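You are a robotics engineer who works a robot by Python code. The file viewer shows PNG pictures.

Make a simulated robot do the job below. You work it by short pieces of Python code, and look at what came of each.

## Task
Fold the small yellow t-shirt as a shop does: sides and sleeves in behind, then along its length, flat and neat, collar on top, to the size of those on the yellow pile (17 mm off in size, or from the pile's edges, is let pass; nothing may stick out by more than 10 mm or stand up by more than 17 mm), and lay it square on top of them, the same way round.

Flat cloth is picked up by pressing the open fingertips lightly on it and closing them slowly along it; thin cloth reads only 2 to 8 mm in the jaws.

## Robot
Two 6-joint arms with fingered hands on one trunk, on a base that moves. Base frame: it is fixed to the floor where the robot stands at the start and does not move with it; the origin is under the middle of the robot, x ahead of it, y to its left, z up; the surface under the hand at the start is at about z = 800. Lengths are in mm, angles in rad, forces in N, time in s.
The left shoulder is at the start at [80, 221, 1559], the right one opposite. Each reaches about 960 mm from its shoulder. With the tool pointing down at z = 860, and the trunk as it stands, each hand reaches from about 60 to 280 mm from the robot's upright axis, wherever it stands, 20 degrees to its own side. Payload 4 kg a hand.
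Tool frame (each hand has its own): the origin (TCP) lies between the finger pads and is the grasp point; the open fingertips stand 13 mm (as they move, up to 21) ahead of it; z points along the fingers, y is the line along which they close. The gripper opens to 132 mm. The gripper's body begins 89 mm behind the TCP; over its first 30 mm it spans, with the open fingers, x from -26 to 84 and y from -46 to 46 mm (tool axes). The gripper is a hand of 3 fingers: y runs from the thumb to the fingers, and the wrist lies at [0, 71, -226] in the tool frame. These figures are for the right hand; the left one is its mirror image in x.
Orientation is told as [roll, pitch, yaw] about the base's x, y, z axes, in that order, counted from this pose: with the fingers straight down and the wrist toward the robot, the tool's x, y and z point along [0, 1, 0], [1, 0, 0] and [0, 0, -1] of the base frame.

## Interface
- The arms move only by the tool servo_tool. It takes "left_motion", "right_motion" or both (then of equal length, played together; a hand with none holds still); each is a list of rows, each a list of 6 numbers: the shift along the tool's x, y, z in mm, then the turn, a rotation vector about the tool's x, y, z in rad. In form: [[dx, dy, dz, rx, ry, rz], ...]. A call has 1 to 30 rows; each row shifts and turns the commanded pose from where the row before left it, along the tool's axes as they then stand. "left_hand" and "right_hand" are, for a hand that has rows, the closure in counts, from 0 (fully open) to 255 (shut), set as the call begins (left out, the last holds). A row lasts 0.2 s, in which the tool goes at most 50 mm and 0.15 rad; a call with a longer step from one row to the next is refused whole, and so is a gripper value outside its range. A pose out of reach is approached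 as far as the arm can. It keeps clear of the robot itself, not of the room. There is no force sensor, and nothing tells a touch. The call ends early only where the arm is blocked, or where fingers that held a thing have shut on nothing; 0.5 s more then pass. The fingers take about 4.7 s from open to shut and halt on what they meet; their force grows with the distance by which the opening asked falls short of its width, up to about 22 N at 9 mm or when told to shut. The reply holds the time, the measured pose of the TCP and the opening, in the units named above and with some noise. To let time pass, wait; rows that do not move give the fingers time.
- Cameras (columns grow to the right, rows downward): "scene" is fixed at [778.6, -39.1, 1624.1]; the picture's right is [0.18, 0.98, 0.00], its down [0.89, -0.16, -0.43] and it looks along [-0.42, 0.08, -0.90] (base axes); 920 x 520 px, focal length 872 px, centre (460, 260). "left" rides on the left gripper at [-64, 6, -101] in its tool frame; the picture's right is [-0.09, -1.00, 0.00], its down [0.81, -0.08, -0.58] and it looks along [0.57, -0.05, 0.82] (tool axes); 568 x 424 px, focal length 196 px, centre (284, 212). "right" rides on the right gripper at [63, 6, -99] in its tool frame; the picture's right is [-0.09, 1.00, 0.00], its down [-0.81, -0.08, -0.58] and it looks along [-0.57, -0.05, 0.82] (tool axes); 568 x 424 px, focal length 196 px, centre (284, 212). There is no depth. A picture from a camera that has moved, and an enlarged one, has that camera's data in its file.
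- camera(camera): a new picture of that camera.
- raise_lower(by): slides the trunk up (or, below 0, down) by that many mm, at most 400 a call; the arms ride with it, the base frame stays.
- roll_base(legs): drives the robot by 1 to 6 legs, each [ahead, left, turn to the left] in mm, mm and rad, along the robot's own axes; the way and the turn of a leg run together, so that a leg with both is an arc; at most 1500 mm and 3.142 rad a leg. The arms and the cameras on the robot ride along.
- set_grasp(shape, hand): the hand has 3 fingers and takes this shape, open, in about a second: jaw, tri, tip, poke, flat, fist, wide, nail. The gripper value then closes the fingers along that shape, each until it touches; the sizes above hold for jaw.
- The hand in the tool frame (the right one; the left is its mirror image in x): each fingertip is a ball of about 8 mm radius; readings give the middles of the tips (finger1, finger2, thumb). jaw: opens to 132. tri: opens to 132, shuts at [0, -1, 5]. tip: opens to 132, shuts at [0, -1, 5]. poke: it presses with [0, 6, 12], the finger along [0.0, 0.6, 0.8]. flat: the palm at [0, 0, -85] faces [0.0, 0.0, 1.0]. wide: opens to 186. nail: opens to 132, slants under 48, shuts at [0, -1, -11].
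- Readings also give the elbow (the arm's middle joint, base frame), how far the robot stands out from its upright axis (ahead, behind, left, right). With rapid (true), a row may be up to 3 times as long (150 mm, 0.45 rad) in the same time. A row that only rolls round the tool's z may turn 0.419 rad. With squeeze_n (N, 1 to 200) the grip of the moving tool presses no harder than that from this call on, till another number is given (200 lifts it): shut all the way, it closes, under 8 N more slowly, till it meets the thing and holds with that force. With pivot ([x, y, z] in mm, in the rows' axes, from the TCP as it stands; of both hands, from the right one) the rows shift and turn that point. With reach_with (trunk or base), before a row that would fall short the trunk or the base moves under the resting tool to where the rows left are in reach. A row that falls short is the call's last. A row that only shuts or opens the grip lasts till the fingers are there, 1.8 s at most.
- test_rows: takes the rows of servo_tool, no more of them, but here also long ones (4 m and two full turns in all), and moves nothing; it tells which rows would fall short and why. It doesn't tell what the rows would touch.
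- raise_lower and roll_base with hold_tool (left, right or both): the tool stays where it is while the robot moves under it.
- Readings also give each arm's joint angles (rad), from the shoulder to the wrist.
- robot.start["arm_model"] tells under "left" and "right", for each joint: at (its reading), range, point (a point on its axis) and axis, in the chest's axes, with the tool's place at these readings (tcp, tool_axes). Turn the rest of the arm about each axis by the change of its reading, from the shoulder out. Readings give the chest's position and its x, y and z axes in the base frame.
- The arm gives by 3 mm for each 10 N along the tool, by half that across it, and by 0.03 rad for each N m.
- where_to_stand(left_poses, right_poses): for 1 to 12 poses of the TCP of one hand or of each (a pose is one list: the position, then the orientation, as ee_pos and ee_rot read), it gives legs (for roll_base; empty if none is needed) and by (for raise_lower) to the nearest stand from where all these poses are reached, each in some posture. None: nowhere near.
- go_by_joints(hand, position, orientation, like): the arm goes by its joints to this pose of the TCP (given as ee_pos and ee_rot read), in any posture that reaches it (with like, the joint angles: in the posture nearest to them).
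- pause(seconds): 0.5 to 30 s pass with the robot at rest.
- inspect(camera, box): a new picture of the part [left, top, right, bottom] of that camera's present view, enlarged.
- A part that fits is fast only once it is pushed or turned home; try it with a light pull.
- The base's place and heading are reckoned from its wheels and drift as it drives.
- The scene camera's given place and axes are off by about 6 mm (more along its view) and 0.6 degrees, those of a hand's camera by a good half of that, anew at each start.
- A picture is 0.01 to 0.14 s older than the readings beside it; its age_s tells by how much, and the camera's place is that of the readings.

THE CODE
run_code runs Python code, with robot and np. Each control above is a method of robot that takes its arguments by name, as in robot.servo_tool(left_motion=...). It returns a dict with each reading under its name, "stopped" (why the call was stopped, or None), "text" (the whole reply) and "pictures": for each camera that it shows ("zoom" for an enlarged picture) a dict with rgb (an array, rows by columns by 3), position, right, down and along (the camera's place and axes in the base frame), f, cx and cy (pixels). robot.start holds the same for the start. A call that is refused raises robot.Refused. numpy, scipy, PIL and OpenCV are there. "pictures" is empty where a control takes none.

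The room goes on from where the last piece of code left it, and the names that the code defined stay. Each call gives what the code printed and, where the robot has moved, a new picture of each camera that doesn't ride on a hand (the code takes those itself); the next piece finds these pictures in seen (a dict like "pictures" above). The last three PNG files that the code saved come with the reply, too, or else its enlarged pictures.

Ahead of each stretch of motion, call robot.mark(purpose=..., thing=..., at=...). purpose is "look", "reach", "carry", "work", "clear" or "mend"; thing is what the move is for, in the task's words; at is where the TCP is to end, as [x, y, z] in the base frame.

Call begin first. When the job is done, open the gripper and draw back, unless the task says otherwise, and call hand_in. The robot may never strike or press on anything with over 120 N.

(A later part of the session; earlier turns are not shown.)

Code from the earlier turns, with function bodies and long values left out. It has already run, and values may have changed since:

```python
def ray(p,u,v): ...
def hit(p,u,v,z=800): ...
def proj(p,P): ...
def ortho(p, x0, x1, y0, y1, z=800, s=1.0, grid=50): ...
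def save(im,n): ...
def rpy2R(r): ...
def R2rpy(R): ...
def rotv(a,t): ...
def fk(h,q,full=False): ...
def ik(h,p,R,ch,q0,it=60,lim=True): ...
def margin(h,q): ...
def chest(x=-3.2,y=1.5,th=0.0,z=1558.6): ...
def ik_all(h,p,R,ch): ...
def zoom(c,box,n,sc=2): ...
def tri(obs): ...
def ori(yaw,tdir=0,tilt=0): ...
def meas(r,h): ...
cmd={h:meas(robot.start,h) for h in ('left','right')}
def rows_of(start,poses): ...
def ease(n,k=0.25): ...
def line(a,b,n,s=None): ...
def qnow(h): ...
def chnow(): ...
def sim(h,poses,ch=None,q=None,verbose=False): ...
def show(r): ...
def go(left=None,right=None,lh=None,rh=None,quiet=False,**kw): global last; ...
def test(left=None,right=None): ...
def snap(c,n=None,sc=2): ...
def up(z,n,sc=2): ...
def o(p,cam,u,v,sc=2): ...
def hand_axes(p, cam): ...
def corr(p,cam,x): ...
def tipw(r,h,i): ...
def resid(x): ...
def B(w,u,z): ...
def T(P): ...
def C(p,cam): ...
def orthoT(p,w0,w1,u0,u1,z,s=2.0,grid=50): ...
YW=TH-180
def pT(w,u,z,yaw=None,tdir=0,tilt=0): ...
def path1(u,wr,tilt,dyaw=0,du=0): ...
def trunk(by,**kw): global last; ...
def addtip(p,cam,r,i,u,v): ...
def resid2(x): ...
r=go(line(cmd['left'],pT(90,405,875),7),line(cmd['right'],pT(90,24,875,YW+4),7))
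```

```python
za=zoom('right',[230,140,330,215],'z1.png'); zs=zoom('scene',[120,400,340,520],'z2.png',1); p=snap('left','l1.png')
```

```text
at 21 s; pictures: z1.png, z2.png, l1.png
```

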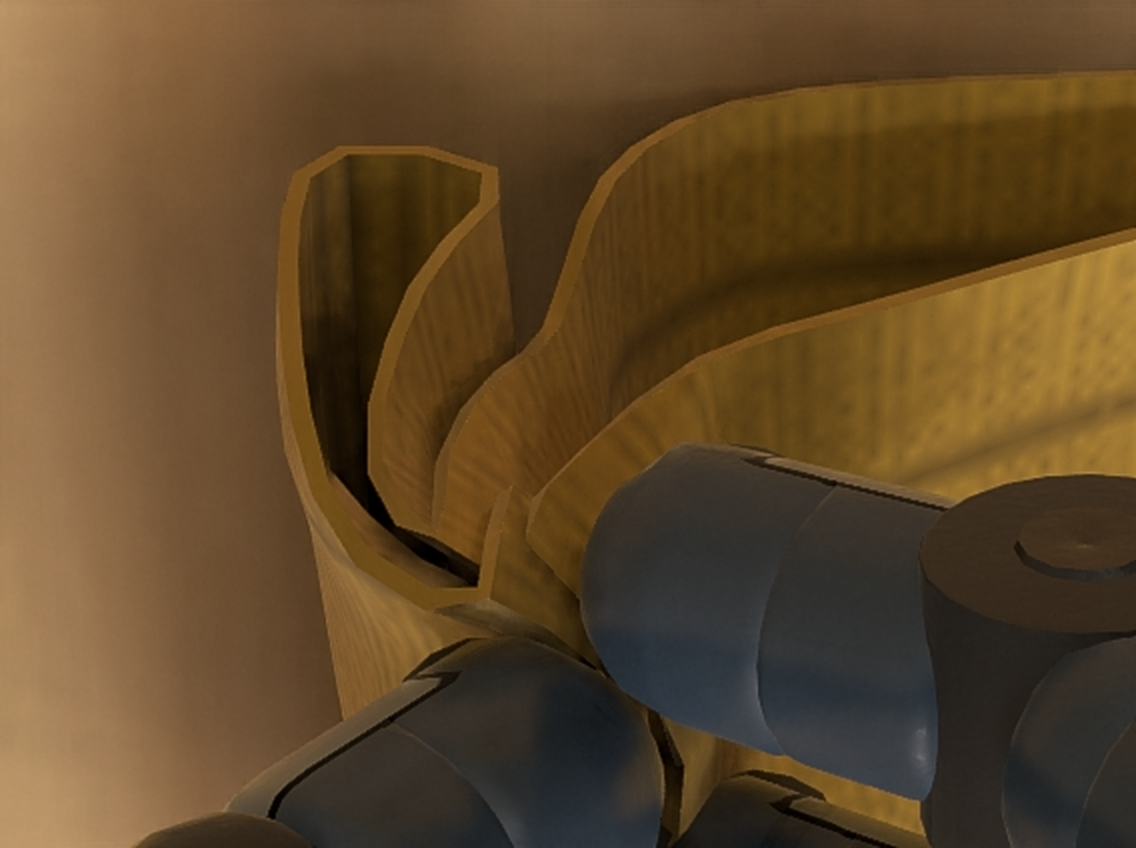

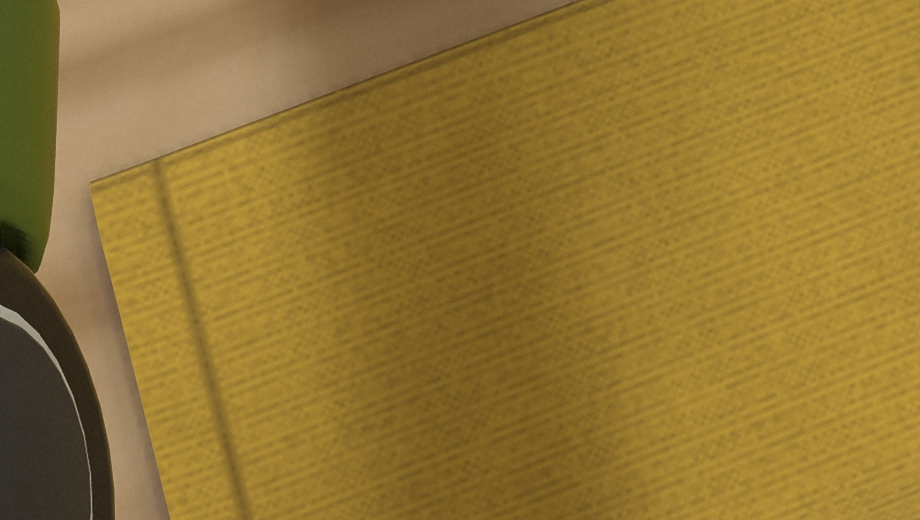

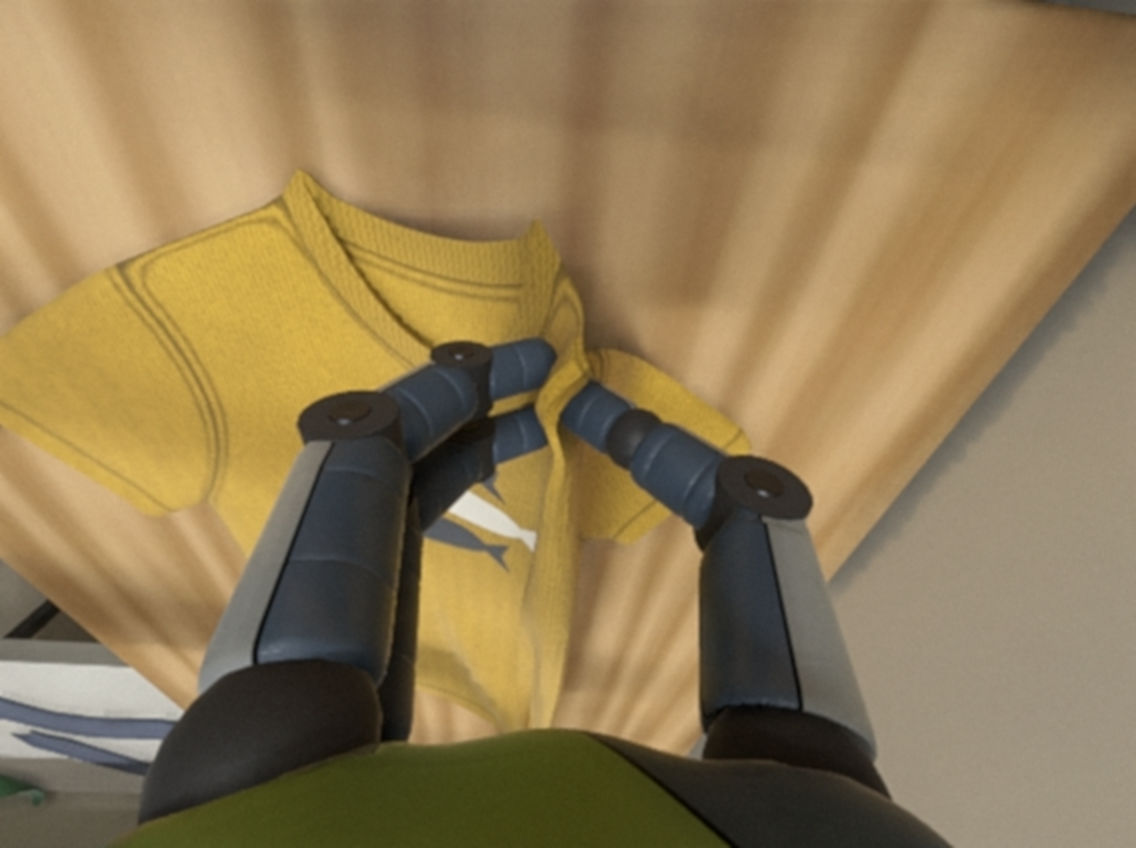

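```python
robot.mark(purpose='mend',thing='yellow t-shirt, regrip both plies at the hem',at=[float(v) for v in B(90,28,814)])
r=go(None,line(cmd['right'],pT(91,27,842,YW+4),4))
za=zoom('right',[190,120,380,262],'z1.png')
```

```text
left pos [660.  151.3 873.4] err [ 0.33 -0.41 -1.6 ] rot err [-0.003, 0.002, 0.004] w 12.5 q [-0.16  0.37  1.4  -0.24 -1.11 -2.77]
right pos [ 727.6 -220.5  841.9] err [ 0.01 -0.36 -0.1 ] rot err [-0.004, 0.001, 0.002] w 7.0 q [ 0.03  0.57  0.98  0.23 -0.89  2.78]
t 22.2 stopped None chest [4.7, -0.4, 1408.7] base [-3.2, 1.5, 0.001]
at 22 s; pictures: scene, z1.png
```

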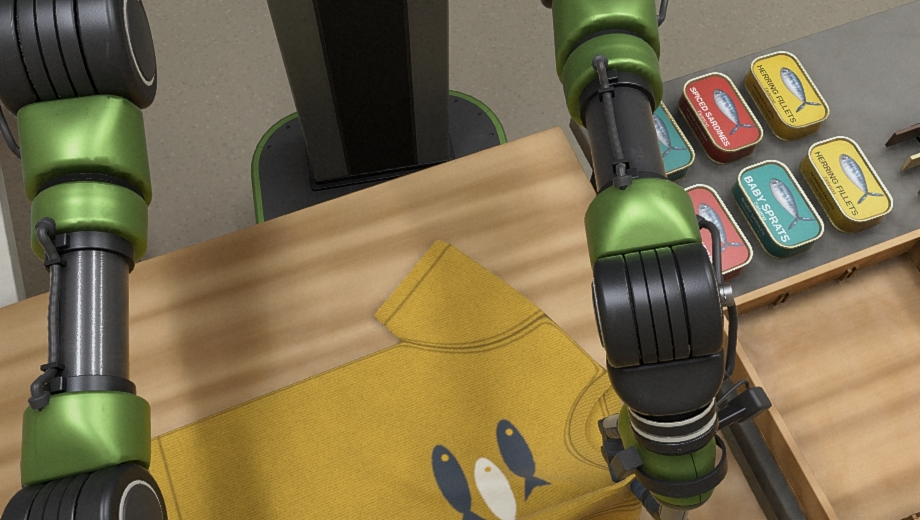

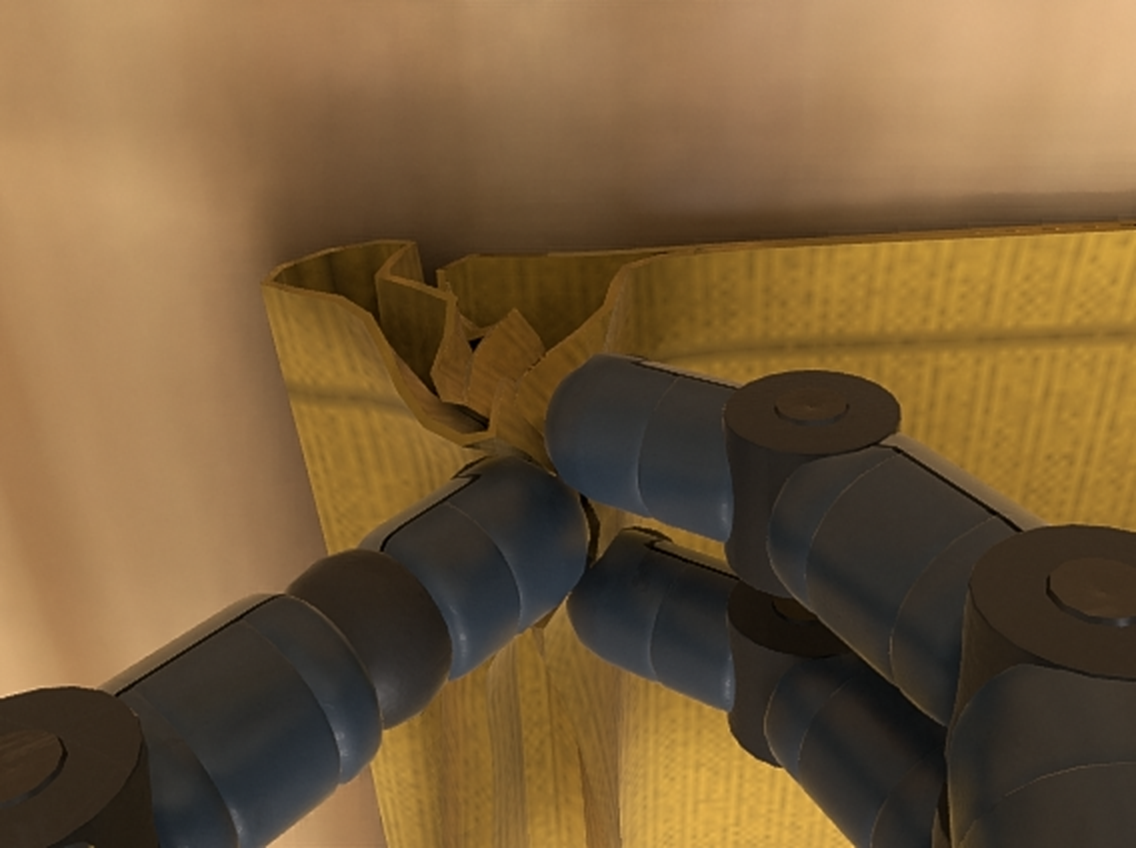

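```python
z0=zoom('right',[225,150,320,222],'z1.png')
r=go(None,[cmd['right']],rh=190)
za=zoom('right',[190,120,380,262],'z2.png')
```

```text
left pos [660.  151.3 873.5] err [ 0.33 -0.41 -1.5 ] rot err [-0.003, 0.002, 0.004] w 12.5 q [-0.16  0.37  1.39 -0.24 -1.11 -2.77]
right pos [ 727.7 -220.7  842.1] err [ 0.11 -0.56  0.1 ] rot err [-0.003, -0.001, -0.0] w 34.3 q [ 0.03  0.57  0.98  0.23 -0.88  2.78]
t 23.4 stopped None chest [4.6, -0.4, 1408.7] base [-3.2, 1.5, 0.001]
at 23 s; pictures: scene, z1.png, z2.png
```

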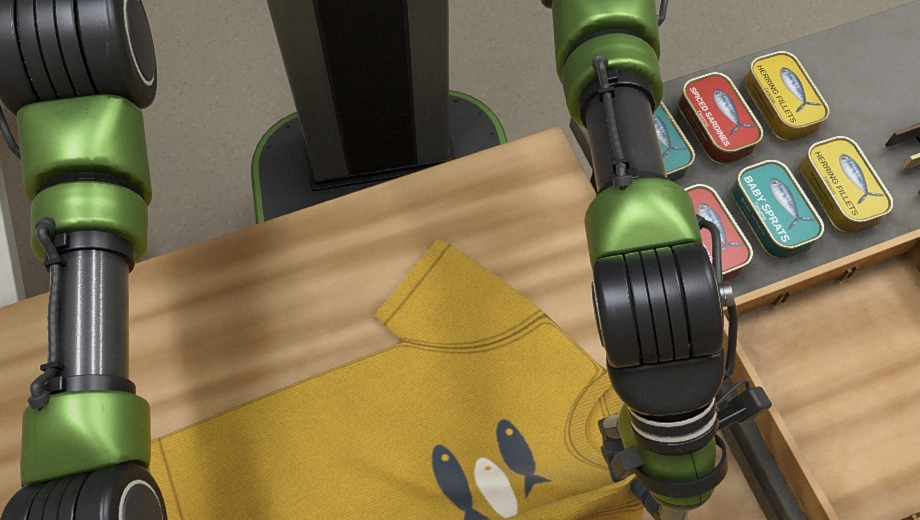

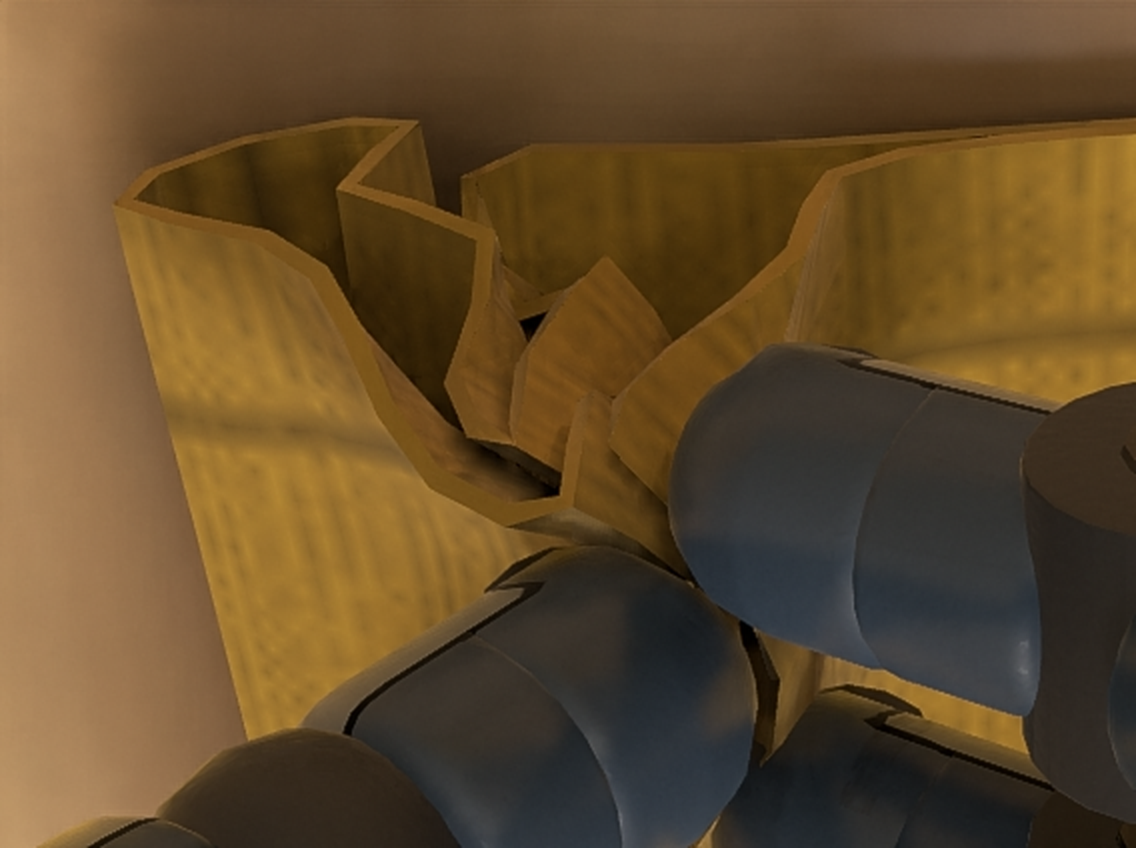

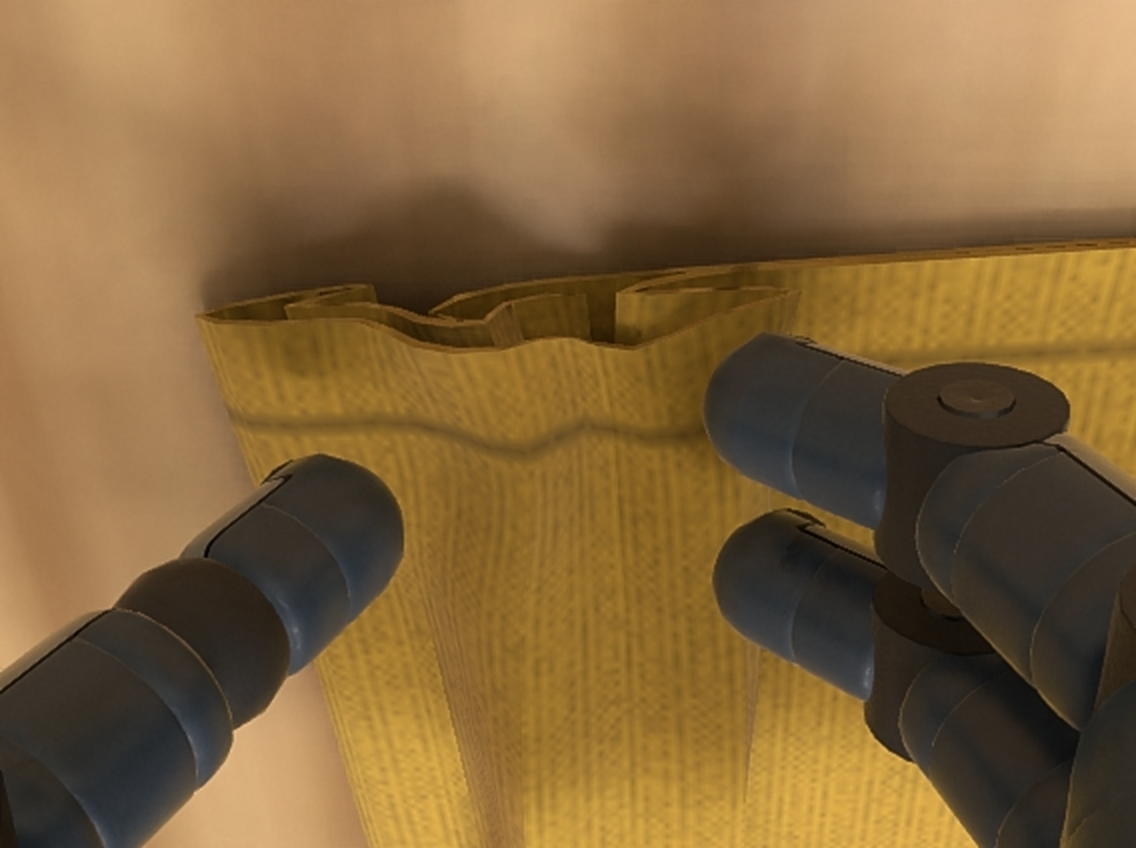

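```python
q=C(za,'right')
for nm,(u,v,z) in dict(corner=(200,317,805),seam2=(255,485,805),seam3=(365,845,805),Ztip=(800,292,808),Ztip2=(752,700,806),Zin=(618,293,806),backZ=(290,305,805),backZ2=(375,287,803),hem=(1130,245,803)).items(): print(nm,T(hit(q,u/2,v/2,z)))
print(T(cmd['right'][0]),T(cmd['left'][0]))
p=snap('right','r1.png')
save(orthoT(C(p,'right'),-60,200,-30,200,805,s=3,grid=20),'o1.png')
```

```text
corner [137.9   15.96 805.  ]
seam2 [135.11  41.57 805.  ]
seam3 [128.25 117.35 805.  ]
Ztip [ 61.13  12.71 808.  ]
Ztip2 [ 61.77  82.82 806.  ]
Zin [ 83.8   13.26 806.  ]
backZ [125.97  14.52 805.  ]
backZ2 [115.11  13.1  803.  ]
hem [ 19.07   9.29 803.  ]
[ 91.  27. 842.] [ 90. 405. 875.]
at 24 s; pictures: r1.png, o1.png
```

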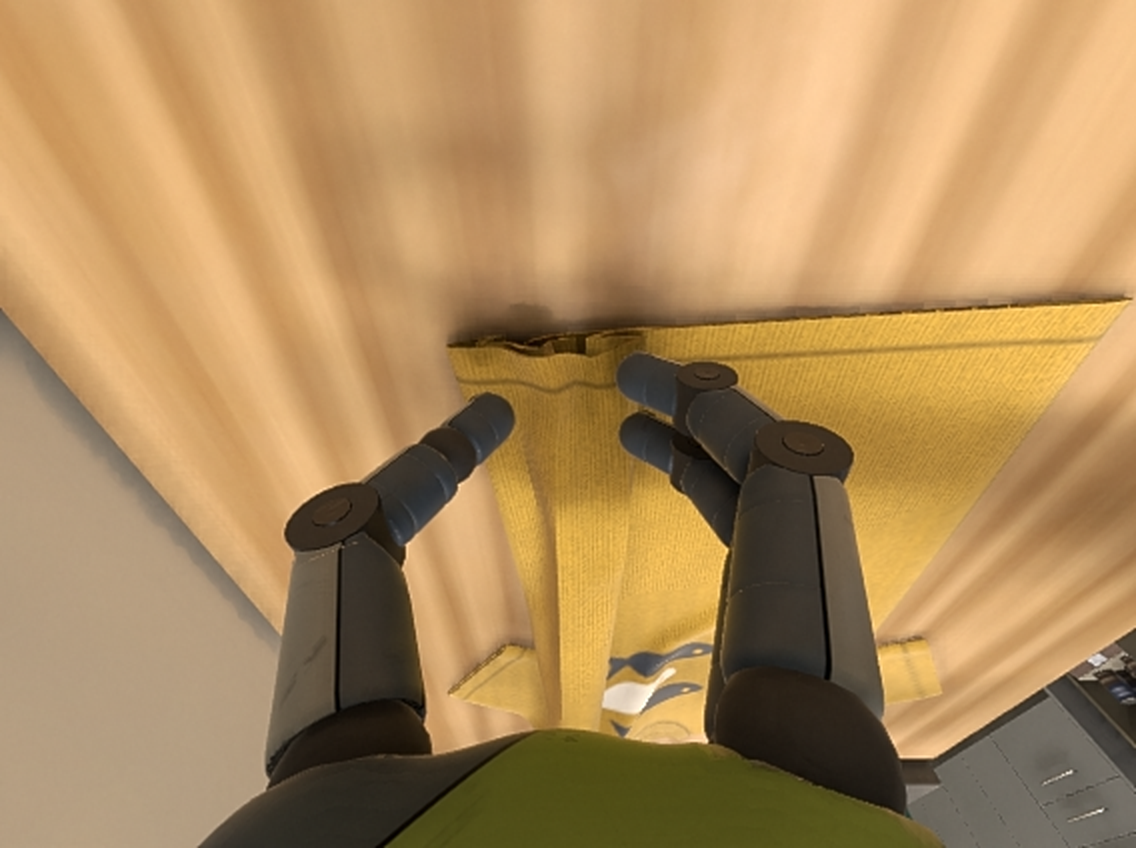

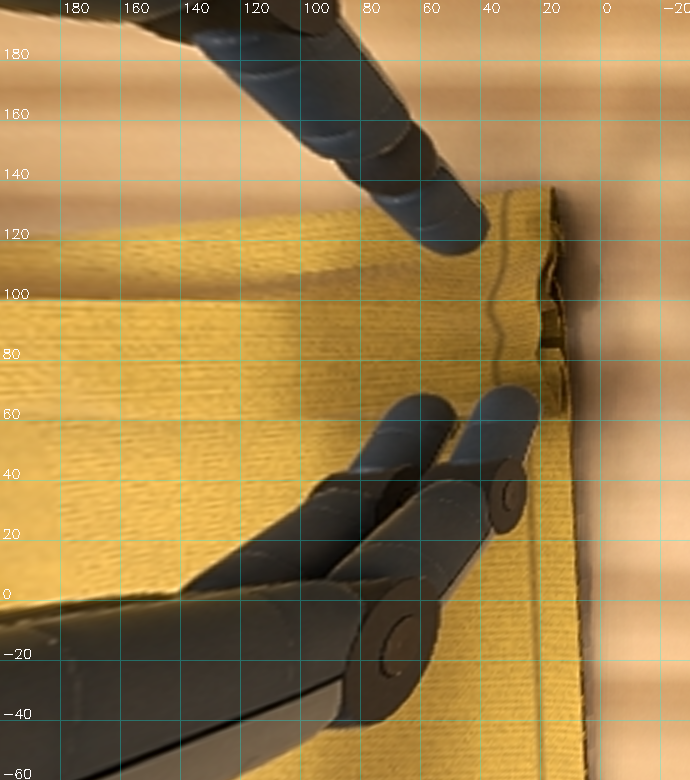

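```python
print('near corner',T(hit(C(p,'right'),1130/2,298/2,803)))
def cnt(wd): return int(round(255*(1-wd/132)))
r=go(None,[pT(90,36,z,YW+2,180,0.7) for z in (840,837,833,828,822,817,814.5)],rh=cnt(64))
za=zoom('right',[160,110,410,297],'z1.png')
r=go(None,[cmd['right']],rh=cnt(120))
za=zoom('right',[140,100,430,316],'z2.png')
print(r['right_fingertips'])
```

```text
near corner [-113.37    2.75  803.  ]
left pos [659.8 151.4 873.6] err [ 0.13 -0.31 -1.4 ] rot err [-0.003, 0.002, 0.004] w 12.5 q [-0.16  0.37  1.39 -0.24 -1.11 -2.77]
right pos [ 725.8 -211.8  815.6] err [ 0.79 -0.34  1.1 ] rot err [0.0, -0.003, -0.0] w 63.8 q [ 0.01  0.59  0.88  0.2  -0.8   2.83]
t 25.2 stopped None chest [4.3, -0.3, 1408.8] base [-3.2, 1.5, 0.001]
left pos [660.  151.5 873.5] err [ 0.33 -0.21 -1.5 ] rot err [-0.003, 0.002, 0.004] w 12.5 q [-0.16  0.37  1.39 -0.24 -1.11 -2.77]
right pos [ 726.1 -211.7  814.6] err [ 1.09 -0.24  0.1 ] rot err [-0.0, -0.001, -0.0] w 118.3 q [ 0.01  0.59  0.87  0.2  -0.79  2.83]
t 27.3 stopped None chest [4.5, -0.2, 1408.8] base [-3.2, 1.5, 0.001]
[[11.8, 69.0, 6.2], [-11.7, 69.0, 6.4], [0.2, -63.9, 4.8]]
at 27 s; pictures: scene, z1.png, z2.png
```

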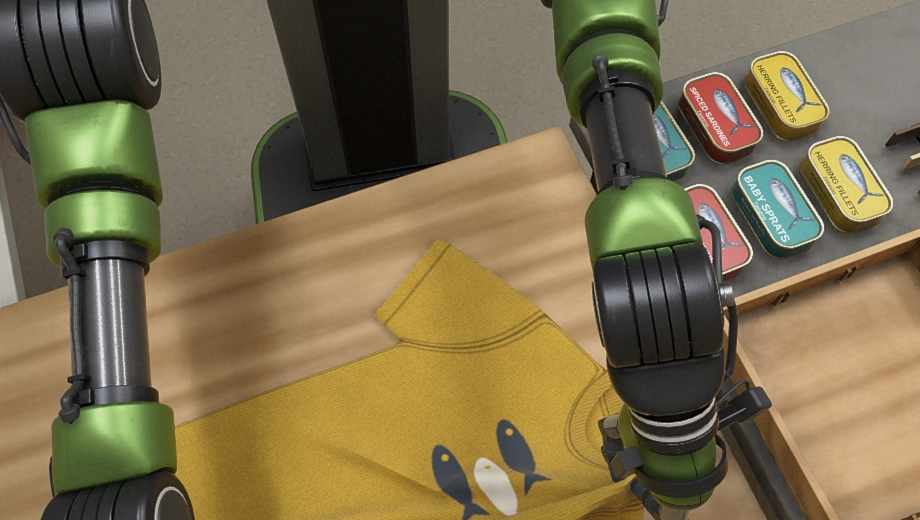

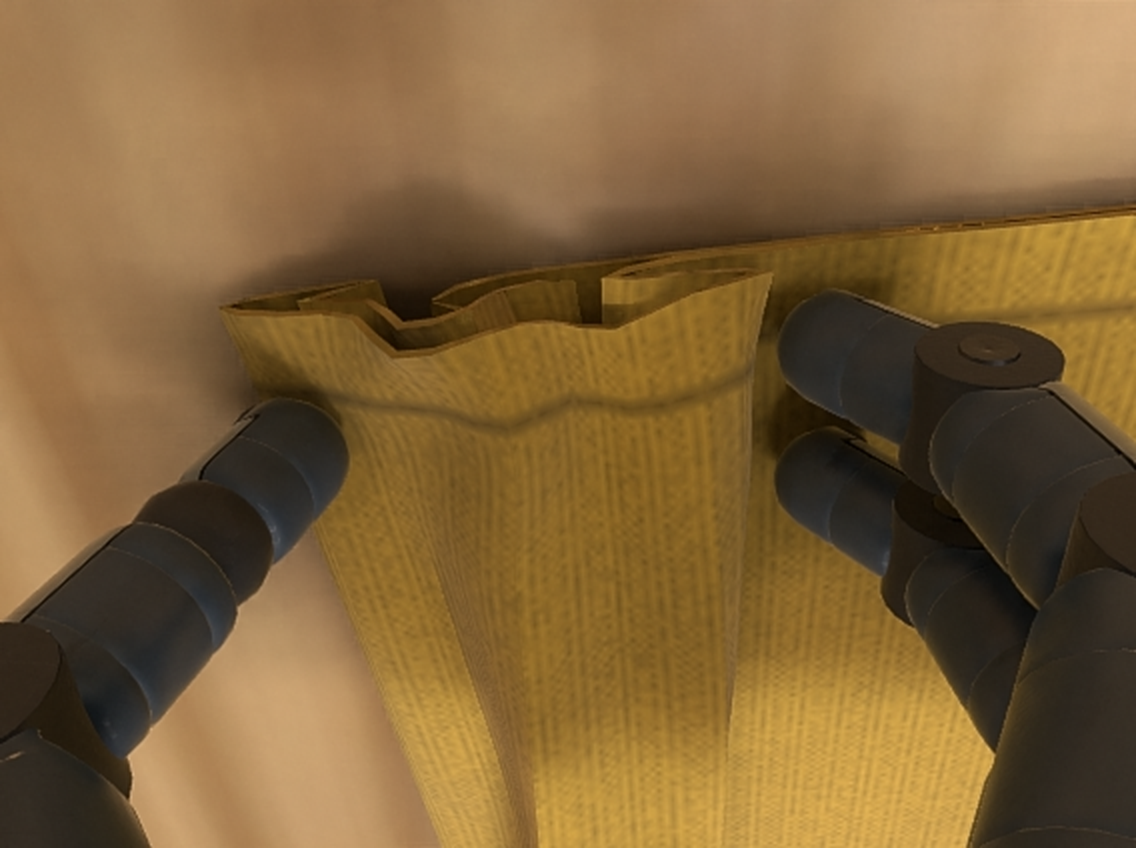

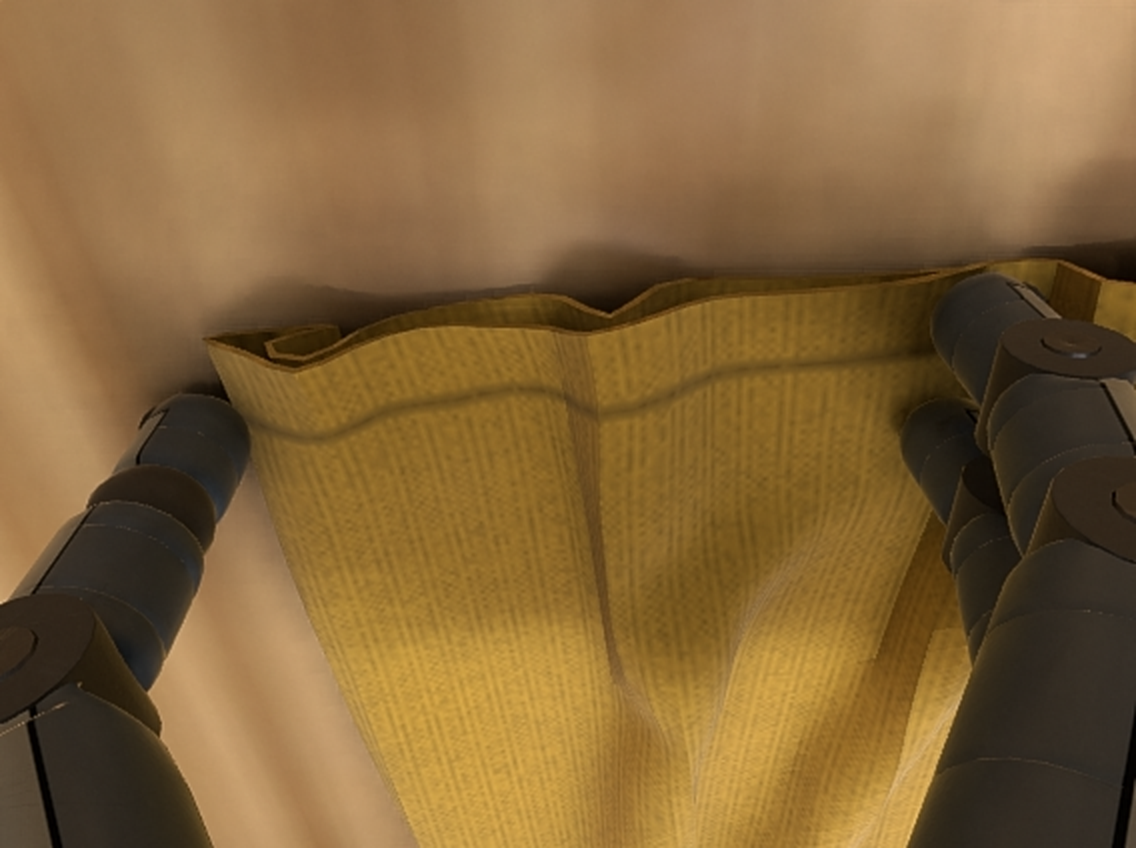

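```python
q=C(za,'right')
for nm,(u,v,z) in dict(corner=(205,340,805),seam2=(262,480,804),Za=(268,345,806),Zb=(340,327,803),bump=(610,315,812),h2=(930,270,803)).items(): print(nm,T(hit(q,u/2,v/2,z)))
p=snap('right','r1.png'); z=zoom('right',[170,150,320,215],'z1.png')
```

```text
corner [149.36  19.81 805.  ]
seam2 [148.72  49.94 804.  ]
Za [138.83  20.83 806.  ]
Zb [127.36  19.74 803.  ]
bump [ 82.92  15.81 812.  ]
h2 [ 31.25  15.32 803.  ]
at 27 s; pictures: r1.png, z1.png
```

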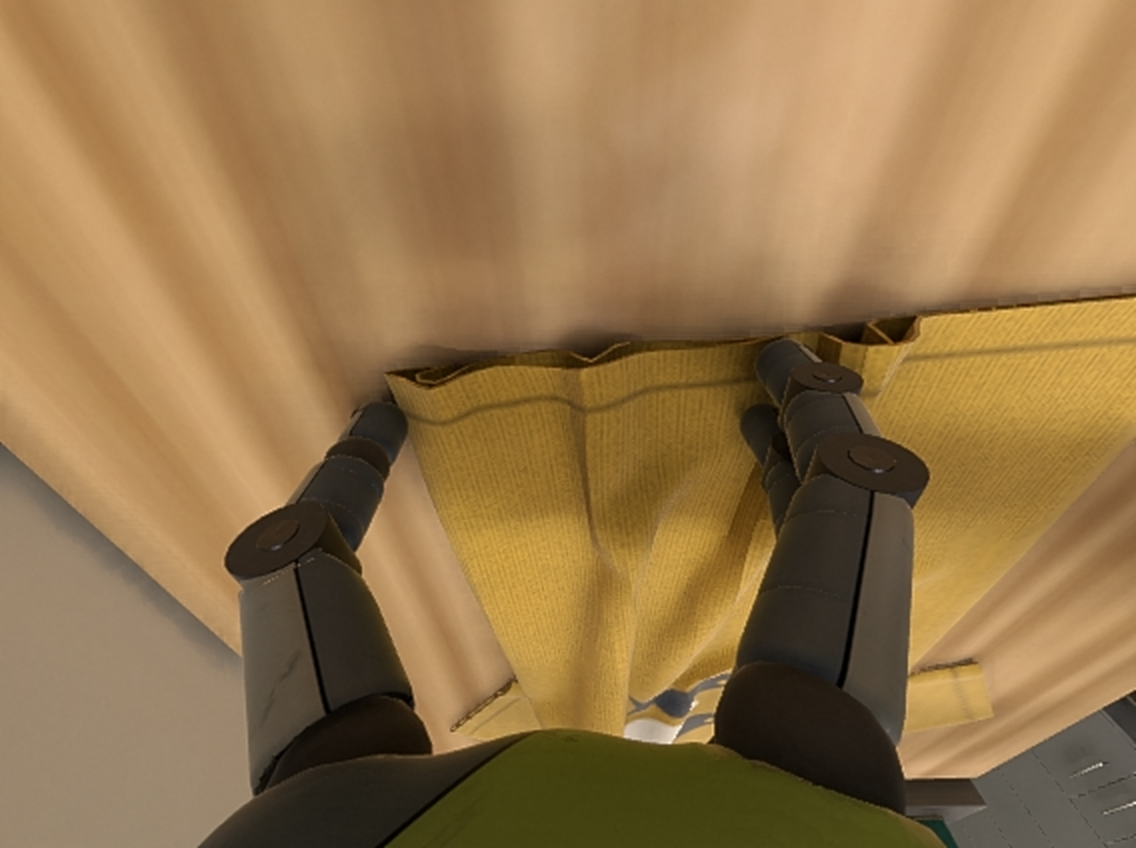

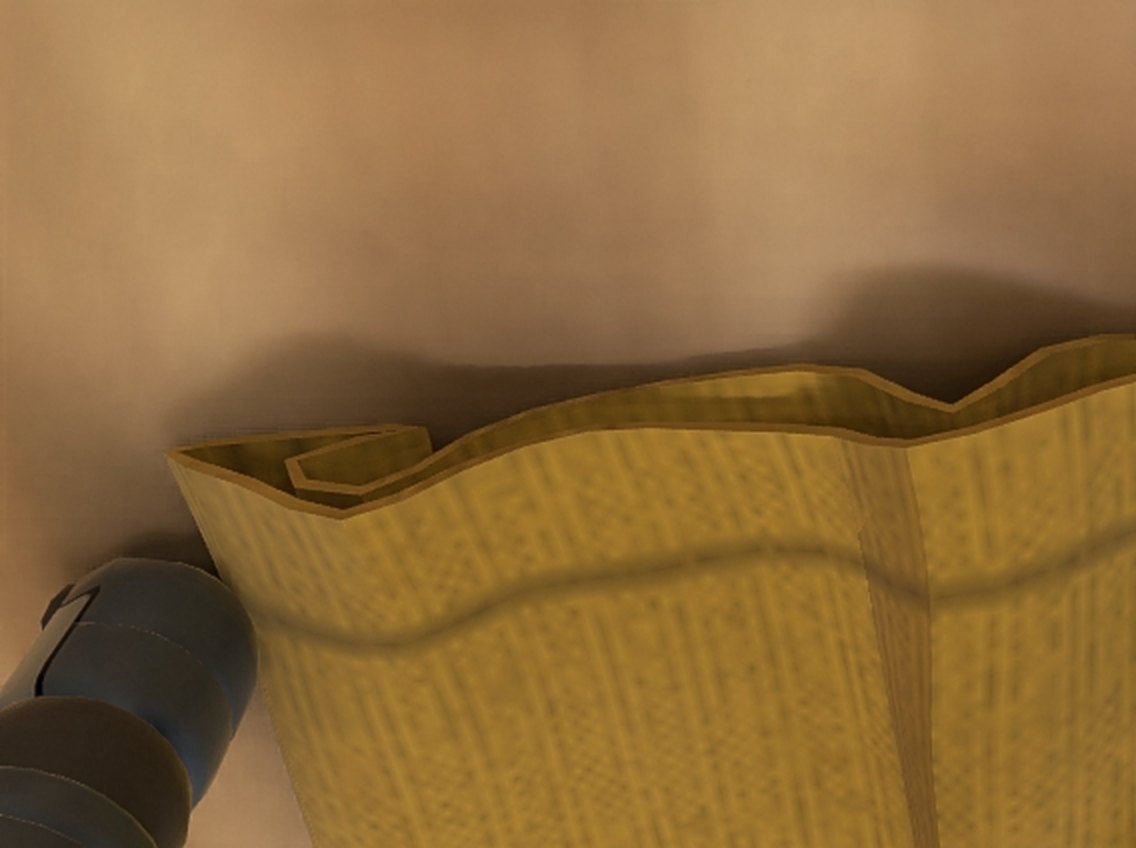

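```python
r=go(None,[pT(90,36,824,YW+2,180,0.7),pT(90,37,834,YW+2,180,0.7)],quiet=True)
r=go(None,[pT(90,u,z,YW+3,180,0.7) for u,z in ((38,836),(39,836),(40,836),(41,835),(41,833),(41,831),(41,829),(41,826),(41,821),(41,816),(41,813.5))],rh=cnt(68))
za=zoom('right',[160,110,410,297],'z1.png')
r=go(None,[cmd['right']],rh=cnt(26))
za=zoom('right',[190,120,380,262],'z2.png')
```

```text
left pos [659.3 151.5 873.8] err [-0.37 -0.21 -1.2 ] rot err [-0.003, 0.002, 0.004] w 12.5 q [-0.16  0.37  1.39 -0.24 -1.1  -2.77]
right pos [ 724.9 -207.1  815.6] err [ 0.77 -0.56  2.1 ] rot err [0.001, -0.008, 0.0] w 67.0 q [ 0.    0.58  0.88  0.21 -0.79  2.81]
t 30.8 stopped None chest [3.4, -0.1, 1408.8] base [-3.2, 1.5, 0.001]
left pos [659.7 151.4 873.9] err [ 0.03 -0.31 -1.1 ] rot err [-0.003, 0.002, 0.004] w 12.5 q [-0.16  0.37  1.4  -0.24 -1.11 -2.77]
right pos [ 724.4 -207.   813.1] err [ 0.27 -0.46 -0.4 ] rot err [0.0, -0.003, 0.0] w 18.7 q [ 0.    0.58  0.88  0.21 -0.79  2.81]
t 32.2 stopped None chest [4.6, -0.3, 1408.7] base [-3.2, 1.5, 0.001]
at 32 s; pictures: scene, z1.png, z2.png
```

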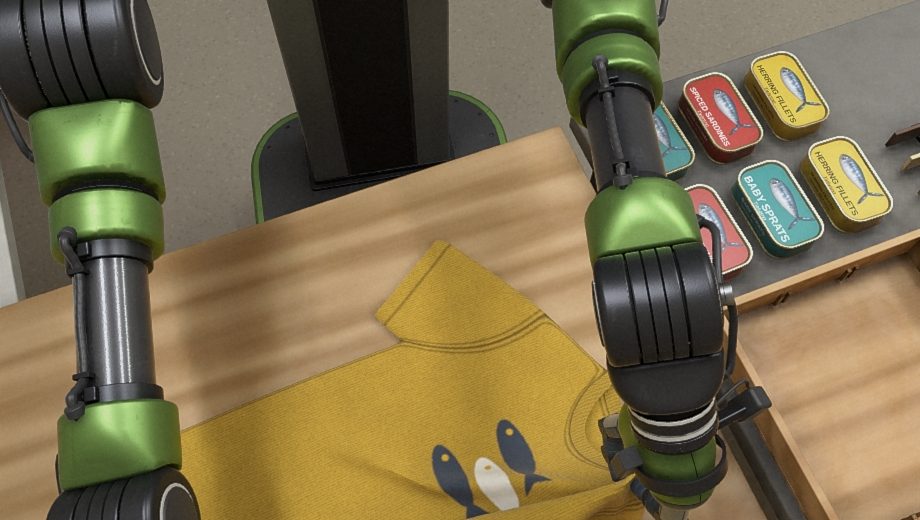

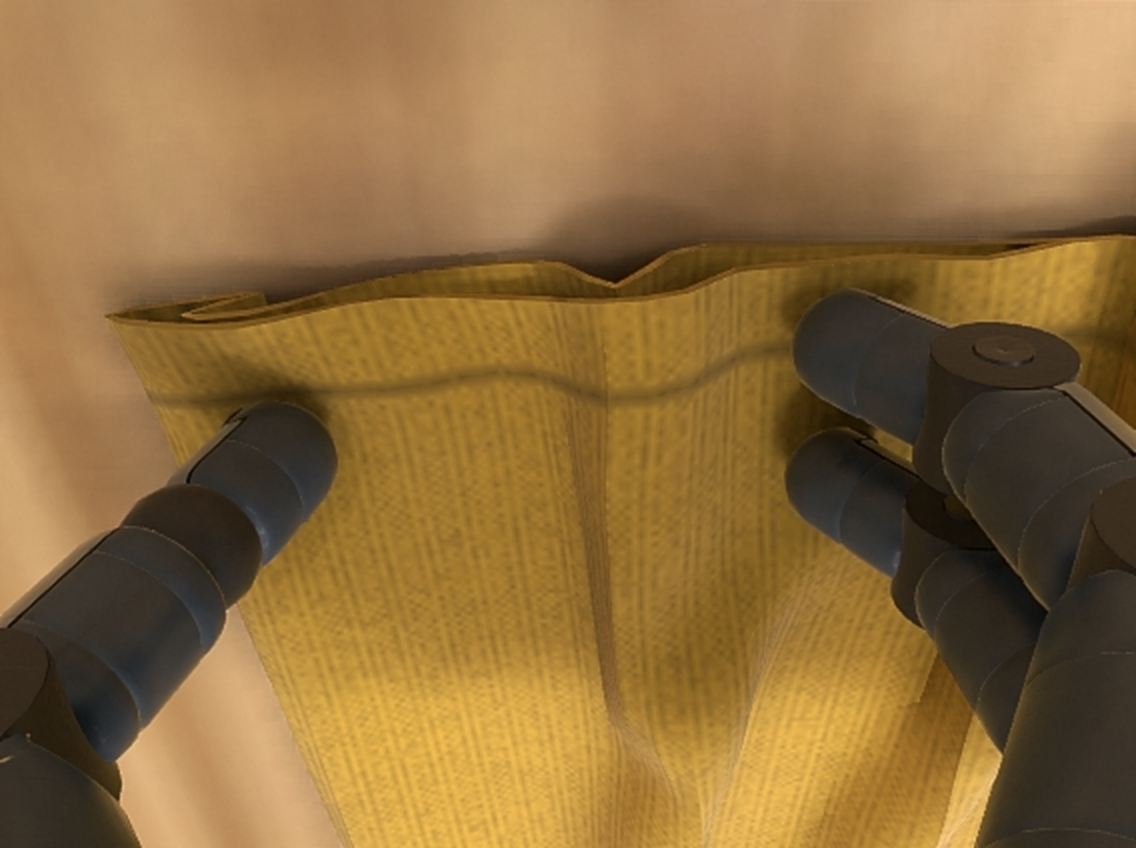

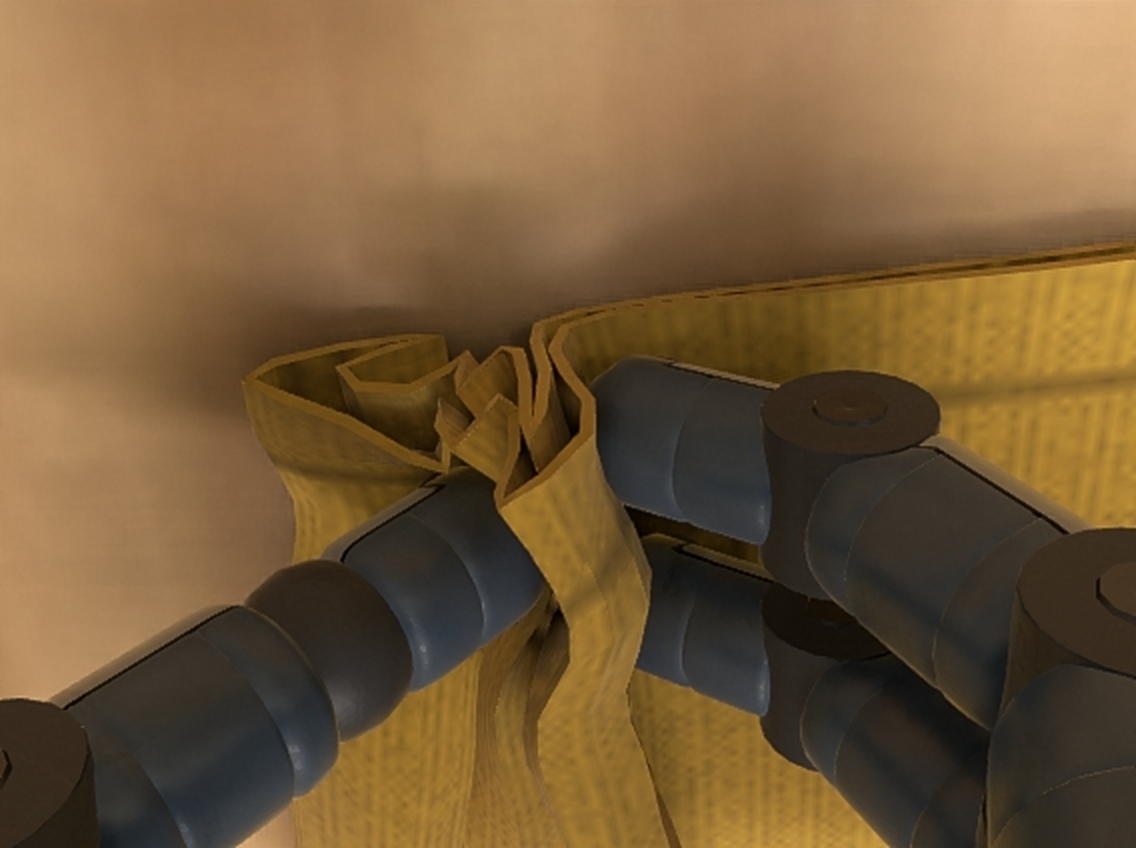

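```python
r=go(None,[cmd['right']],rh=255)
robot.mark(purpose='work',thing='yellow t-shirt, lift by the fold line to turn it face down',at=[float(v) for v in B(180,-6,1175)])
s=ease(10)
PR=[pT(90+4*t,41-19*t,813.5+(930-813.5)*t,YW+3+t,180,0.7*(1-t)) for t in s]
PL=[pT(90+4*t,405-2*t,875+55*t*t) for t in s]
r=go(PL,PR)
print(r['left_fingertips'],r['right_fingertips'])
za=zoom('right',[140,100,430,316],'z1.png'); zb=snap('left','z2.png')
```

```text
left pos [659.6 151.5 874. ] err [-0.07 -0.21 -1.  ] rot err [-0.003, 0.002, 0.004] w 12.5 q [-0.16  0.37  1.4  -0.24 -1.11 -2.77]
right pos [ 724.2 -207.   813.6] err [ 0.07 -0.46  0.1 ] rot err [-0.0, -0.002, 0.0] w 11.4 q [ 0.    0.58  0.88  0.21 -0.79  2.81]
t 33.5 stopped None chest [4.1, -0.2, 1408.7] base [-3.2, 1.5, 0.001]
left pos [664.6 149.6 929.2] err [ 0.64 -0.85 -0.8 ] rot err [-0.003, 0.002, 0.002] w 12.5 q [-0.16  0.41  1.5  -0.23 -1.25 -2.8 ]
right pos [ 731.7 -225.2  929.7] err [ 0.27 -0.67 -0.3 ] rot err [-0.002, 0.001, -0.0] w 10.5 q [ 0.04  0.58  1.22  0.2  -1.13  2.83]
t 36.2 stopped None chest [4.7, -0.4, 1408.7] base [-3.2, 1.5, 0.001]
[[-12.2, 11.1, 3.2], [12.6, 10.0, 2.9], [0.3, -6.5, 0.1]] [[12.4, 8.1, 2.4], [-11.2, 7.8, 3.4], [0.1, -7.8, 1.1]]
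at 36 s; pictures: scene, z1.png, z2.png
```

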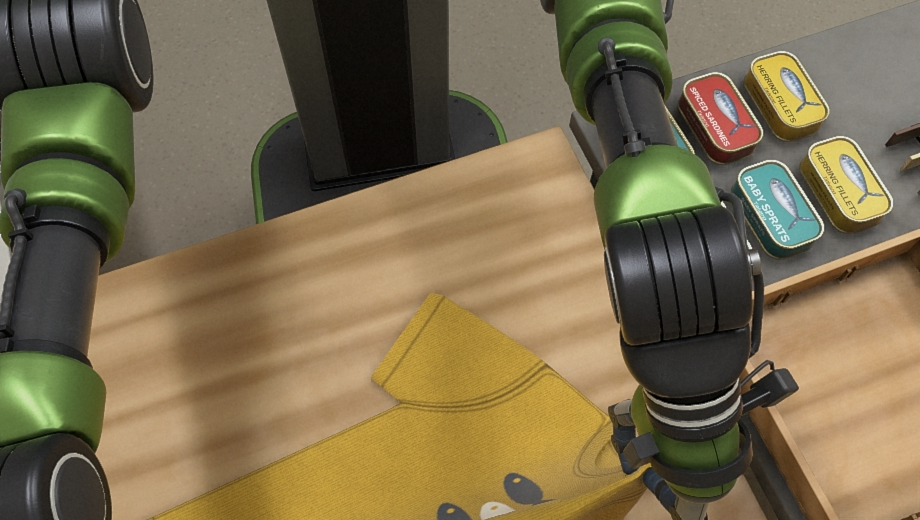

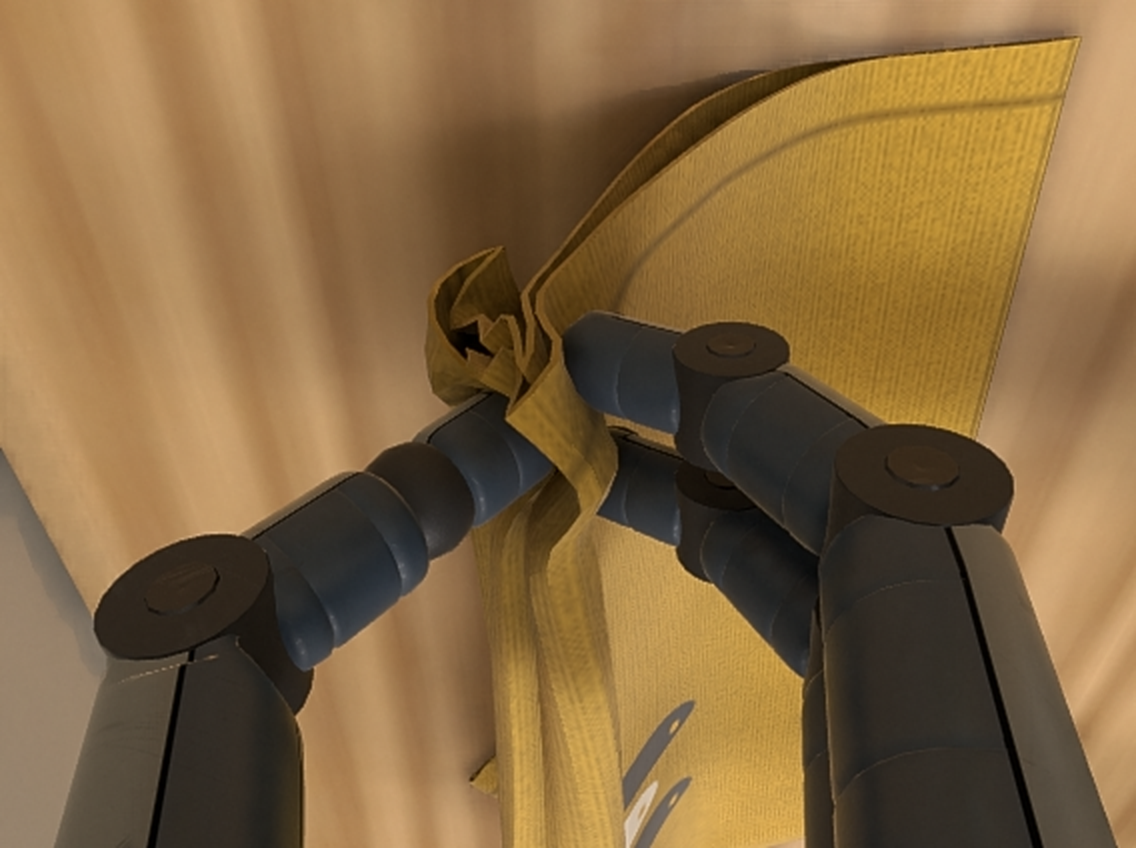

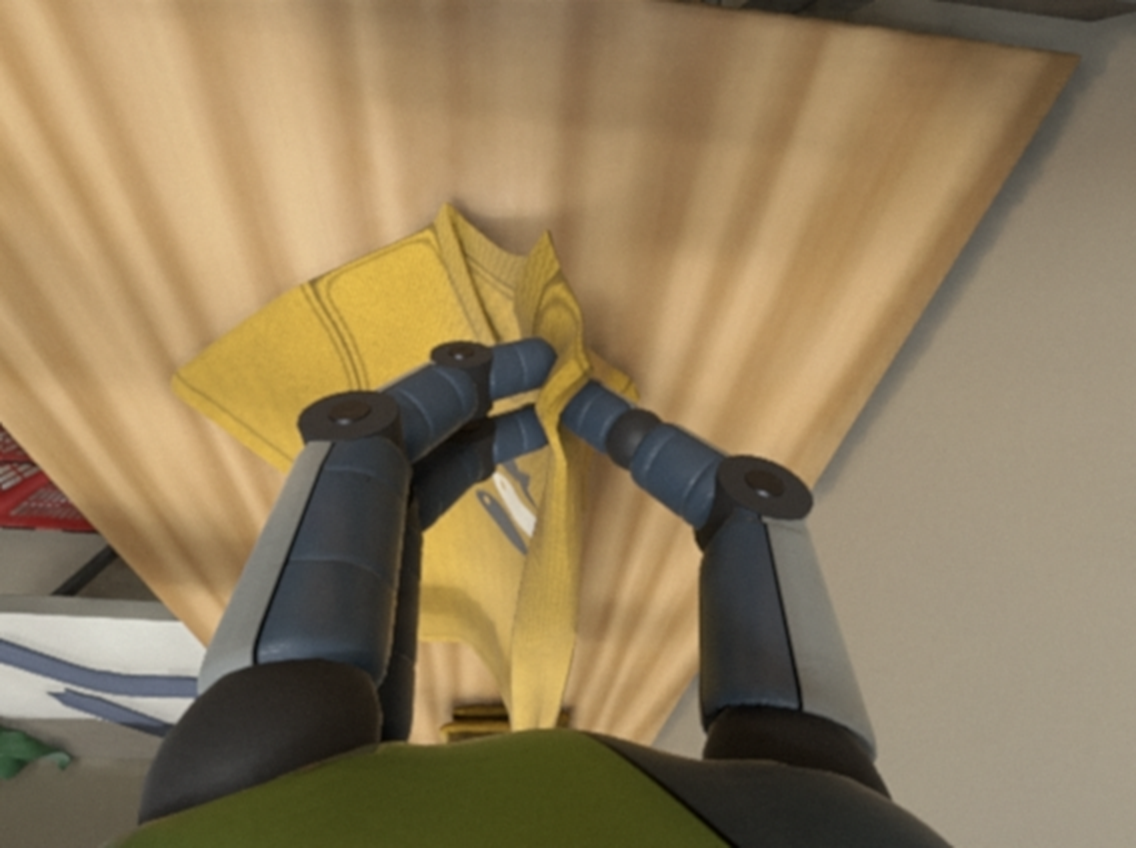

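```python
s=ease(16)
PR=[pT(94+(165-94)*t**1.5,22-30*t,930+(1150-930)*t,YW+4) for t in s]
PL=[pT(94+(165-94)*t**1.5,403-30*t,930+(1160-930)*t) for t in s]
print(sim('right',PR),sim('left',PL))
r=go(PL,PR)
za=snap('right','z1.png'); zb=snap('left','z2.png')
```

```text
(array([ 0.06,  1.02,  1.05,  0.2 , -1.4 ,  2.87]), {'margin': np.float64(0.13), 'step': np.float64(0.04), 'bad': []}) (array([-0.17,  0.87,  1.4 , -0.22, -1.6 , -2.88]), {'margin': np.float64(0.12), 'step': np.float64(0.04), 'bad': []})
left pos [ 739.2  133.6 1159.1] err [ 0.05  0.11 -0.9 ] rot err [-0.003, 0.003, 0.002] w 12.5 q [-0.17  0.86  1.42 -0.22 -1.61 -2.88]
right pos [ 807.2 -242.3 1149.2] err [ 0.58 -0.82 -0.8 ] rot err [-0.003, 0.002, -0.0] w 10.5 q [ 0.06  1.01  1.07  0.2  -1.41  2.87]
t 39.8 stopped None chest [6.0, -0.6, 1408.7] base [-3.2, 1.5, 0.001]
at 40 s; pictures: scene, z1.png, z2.png
```

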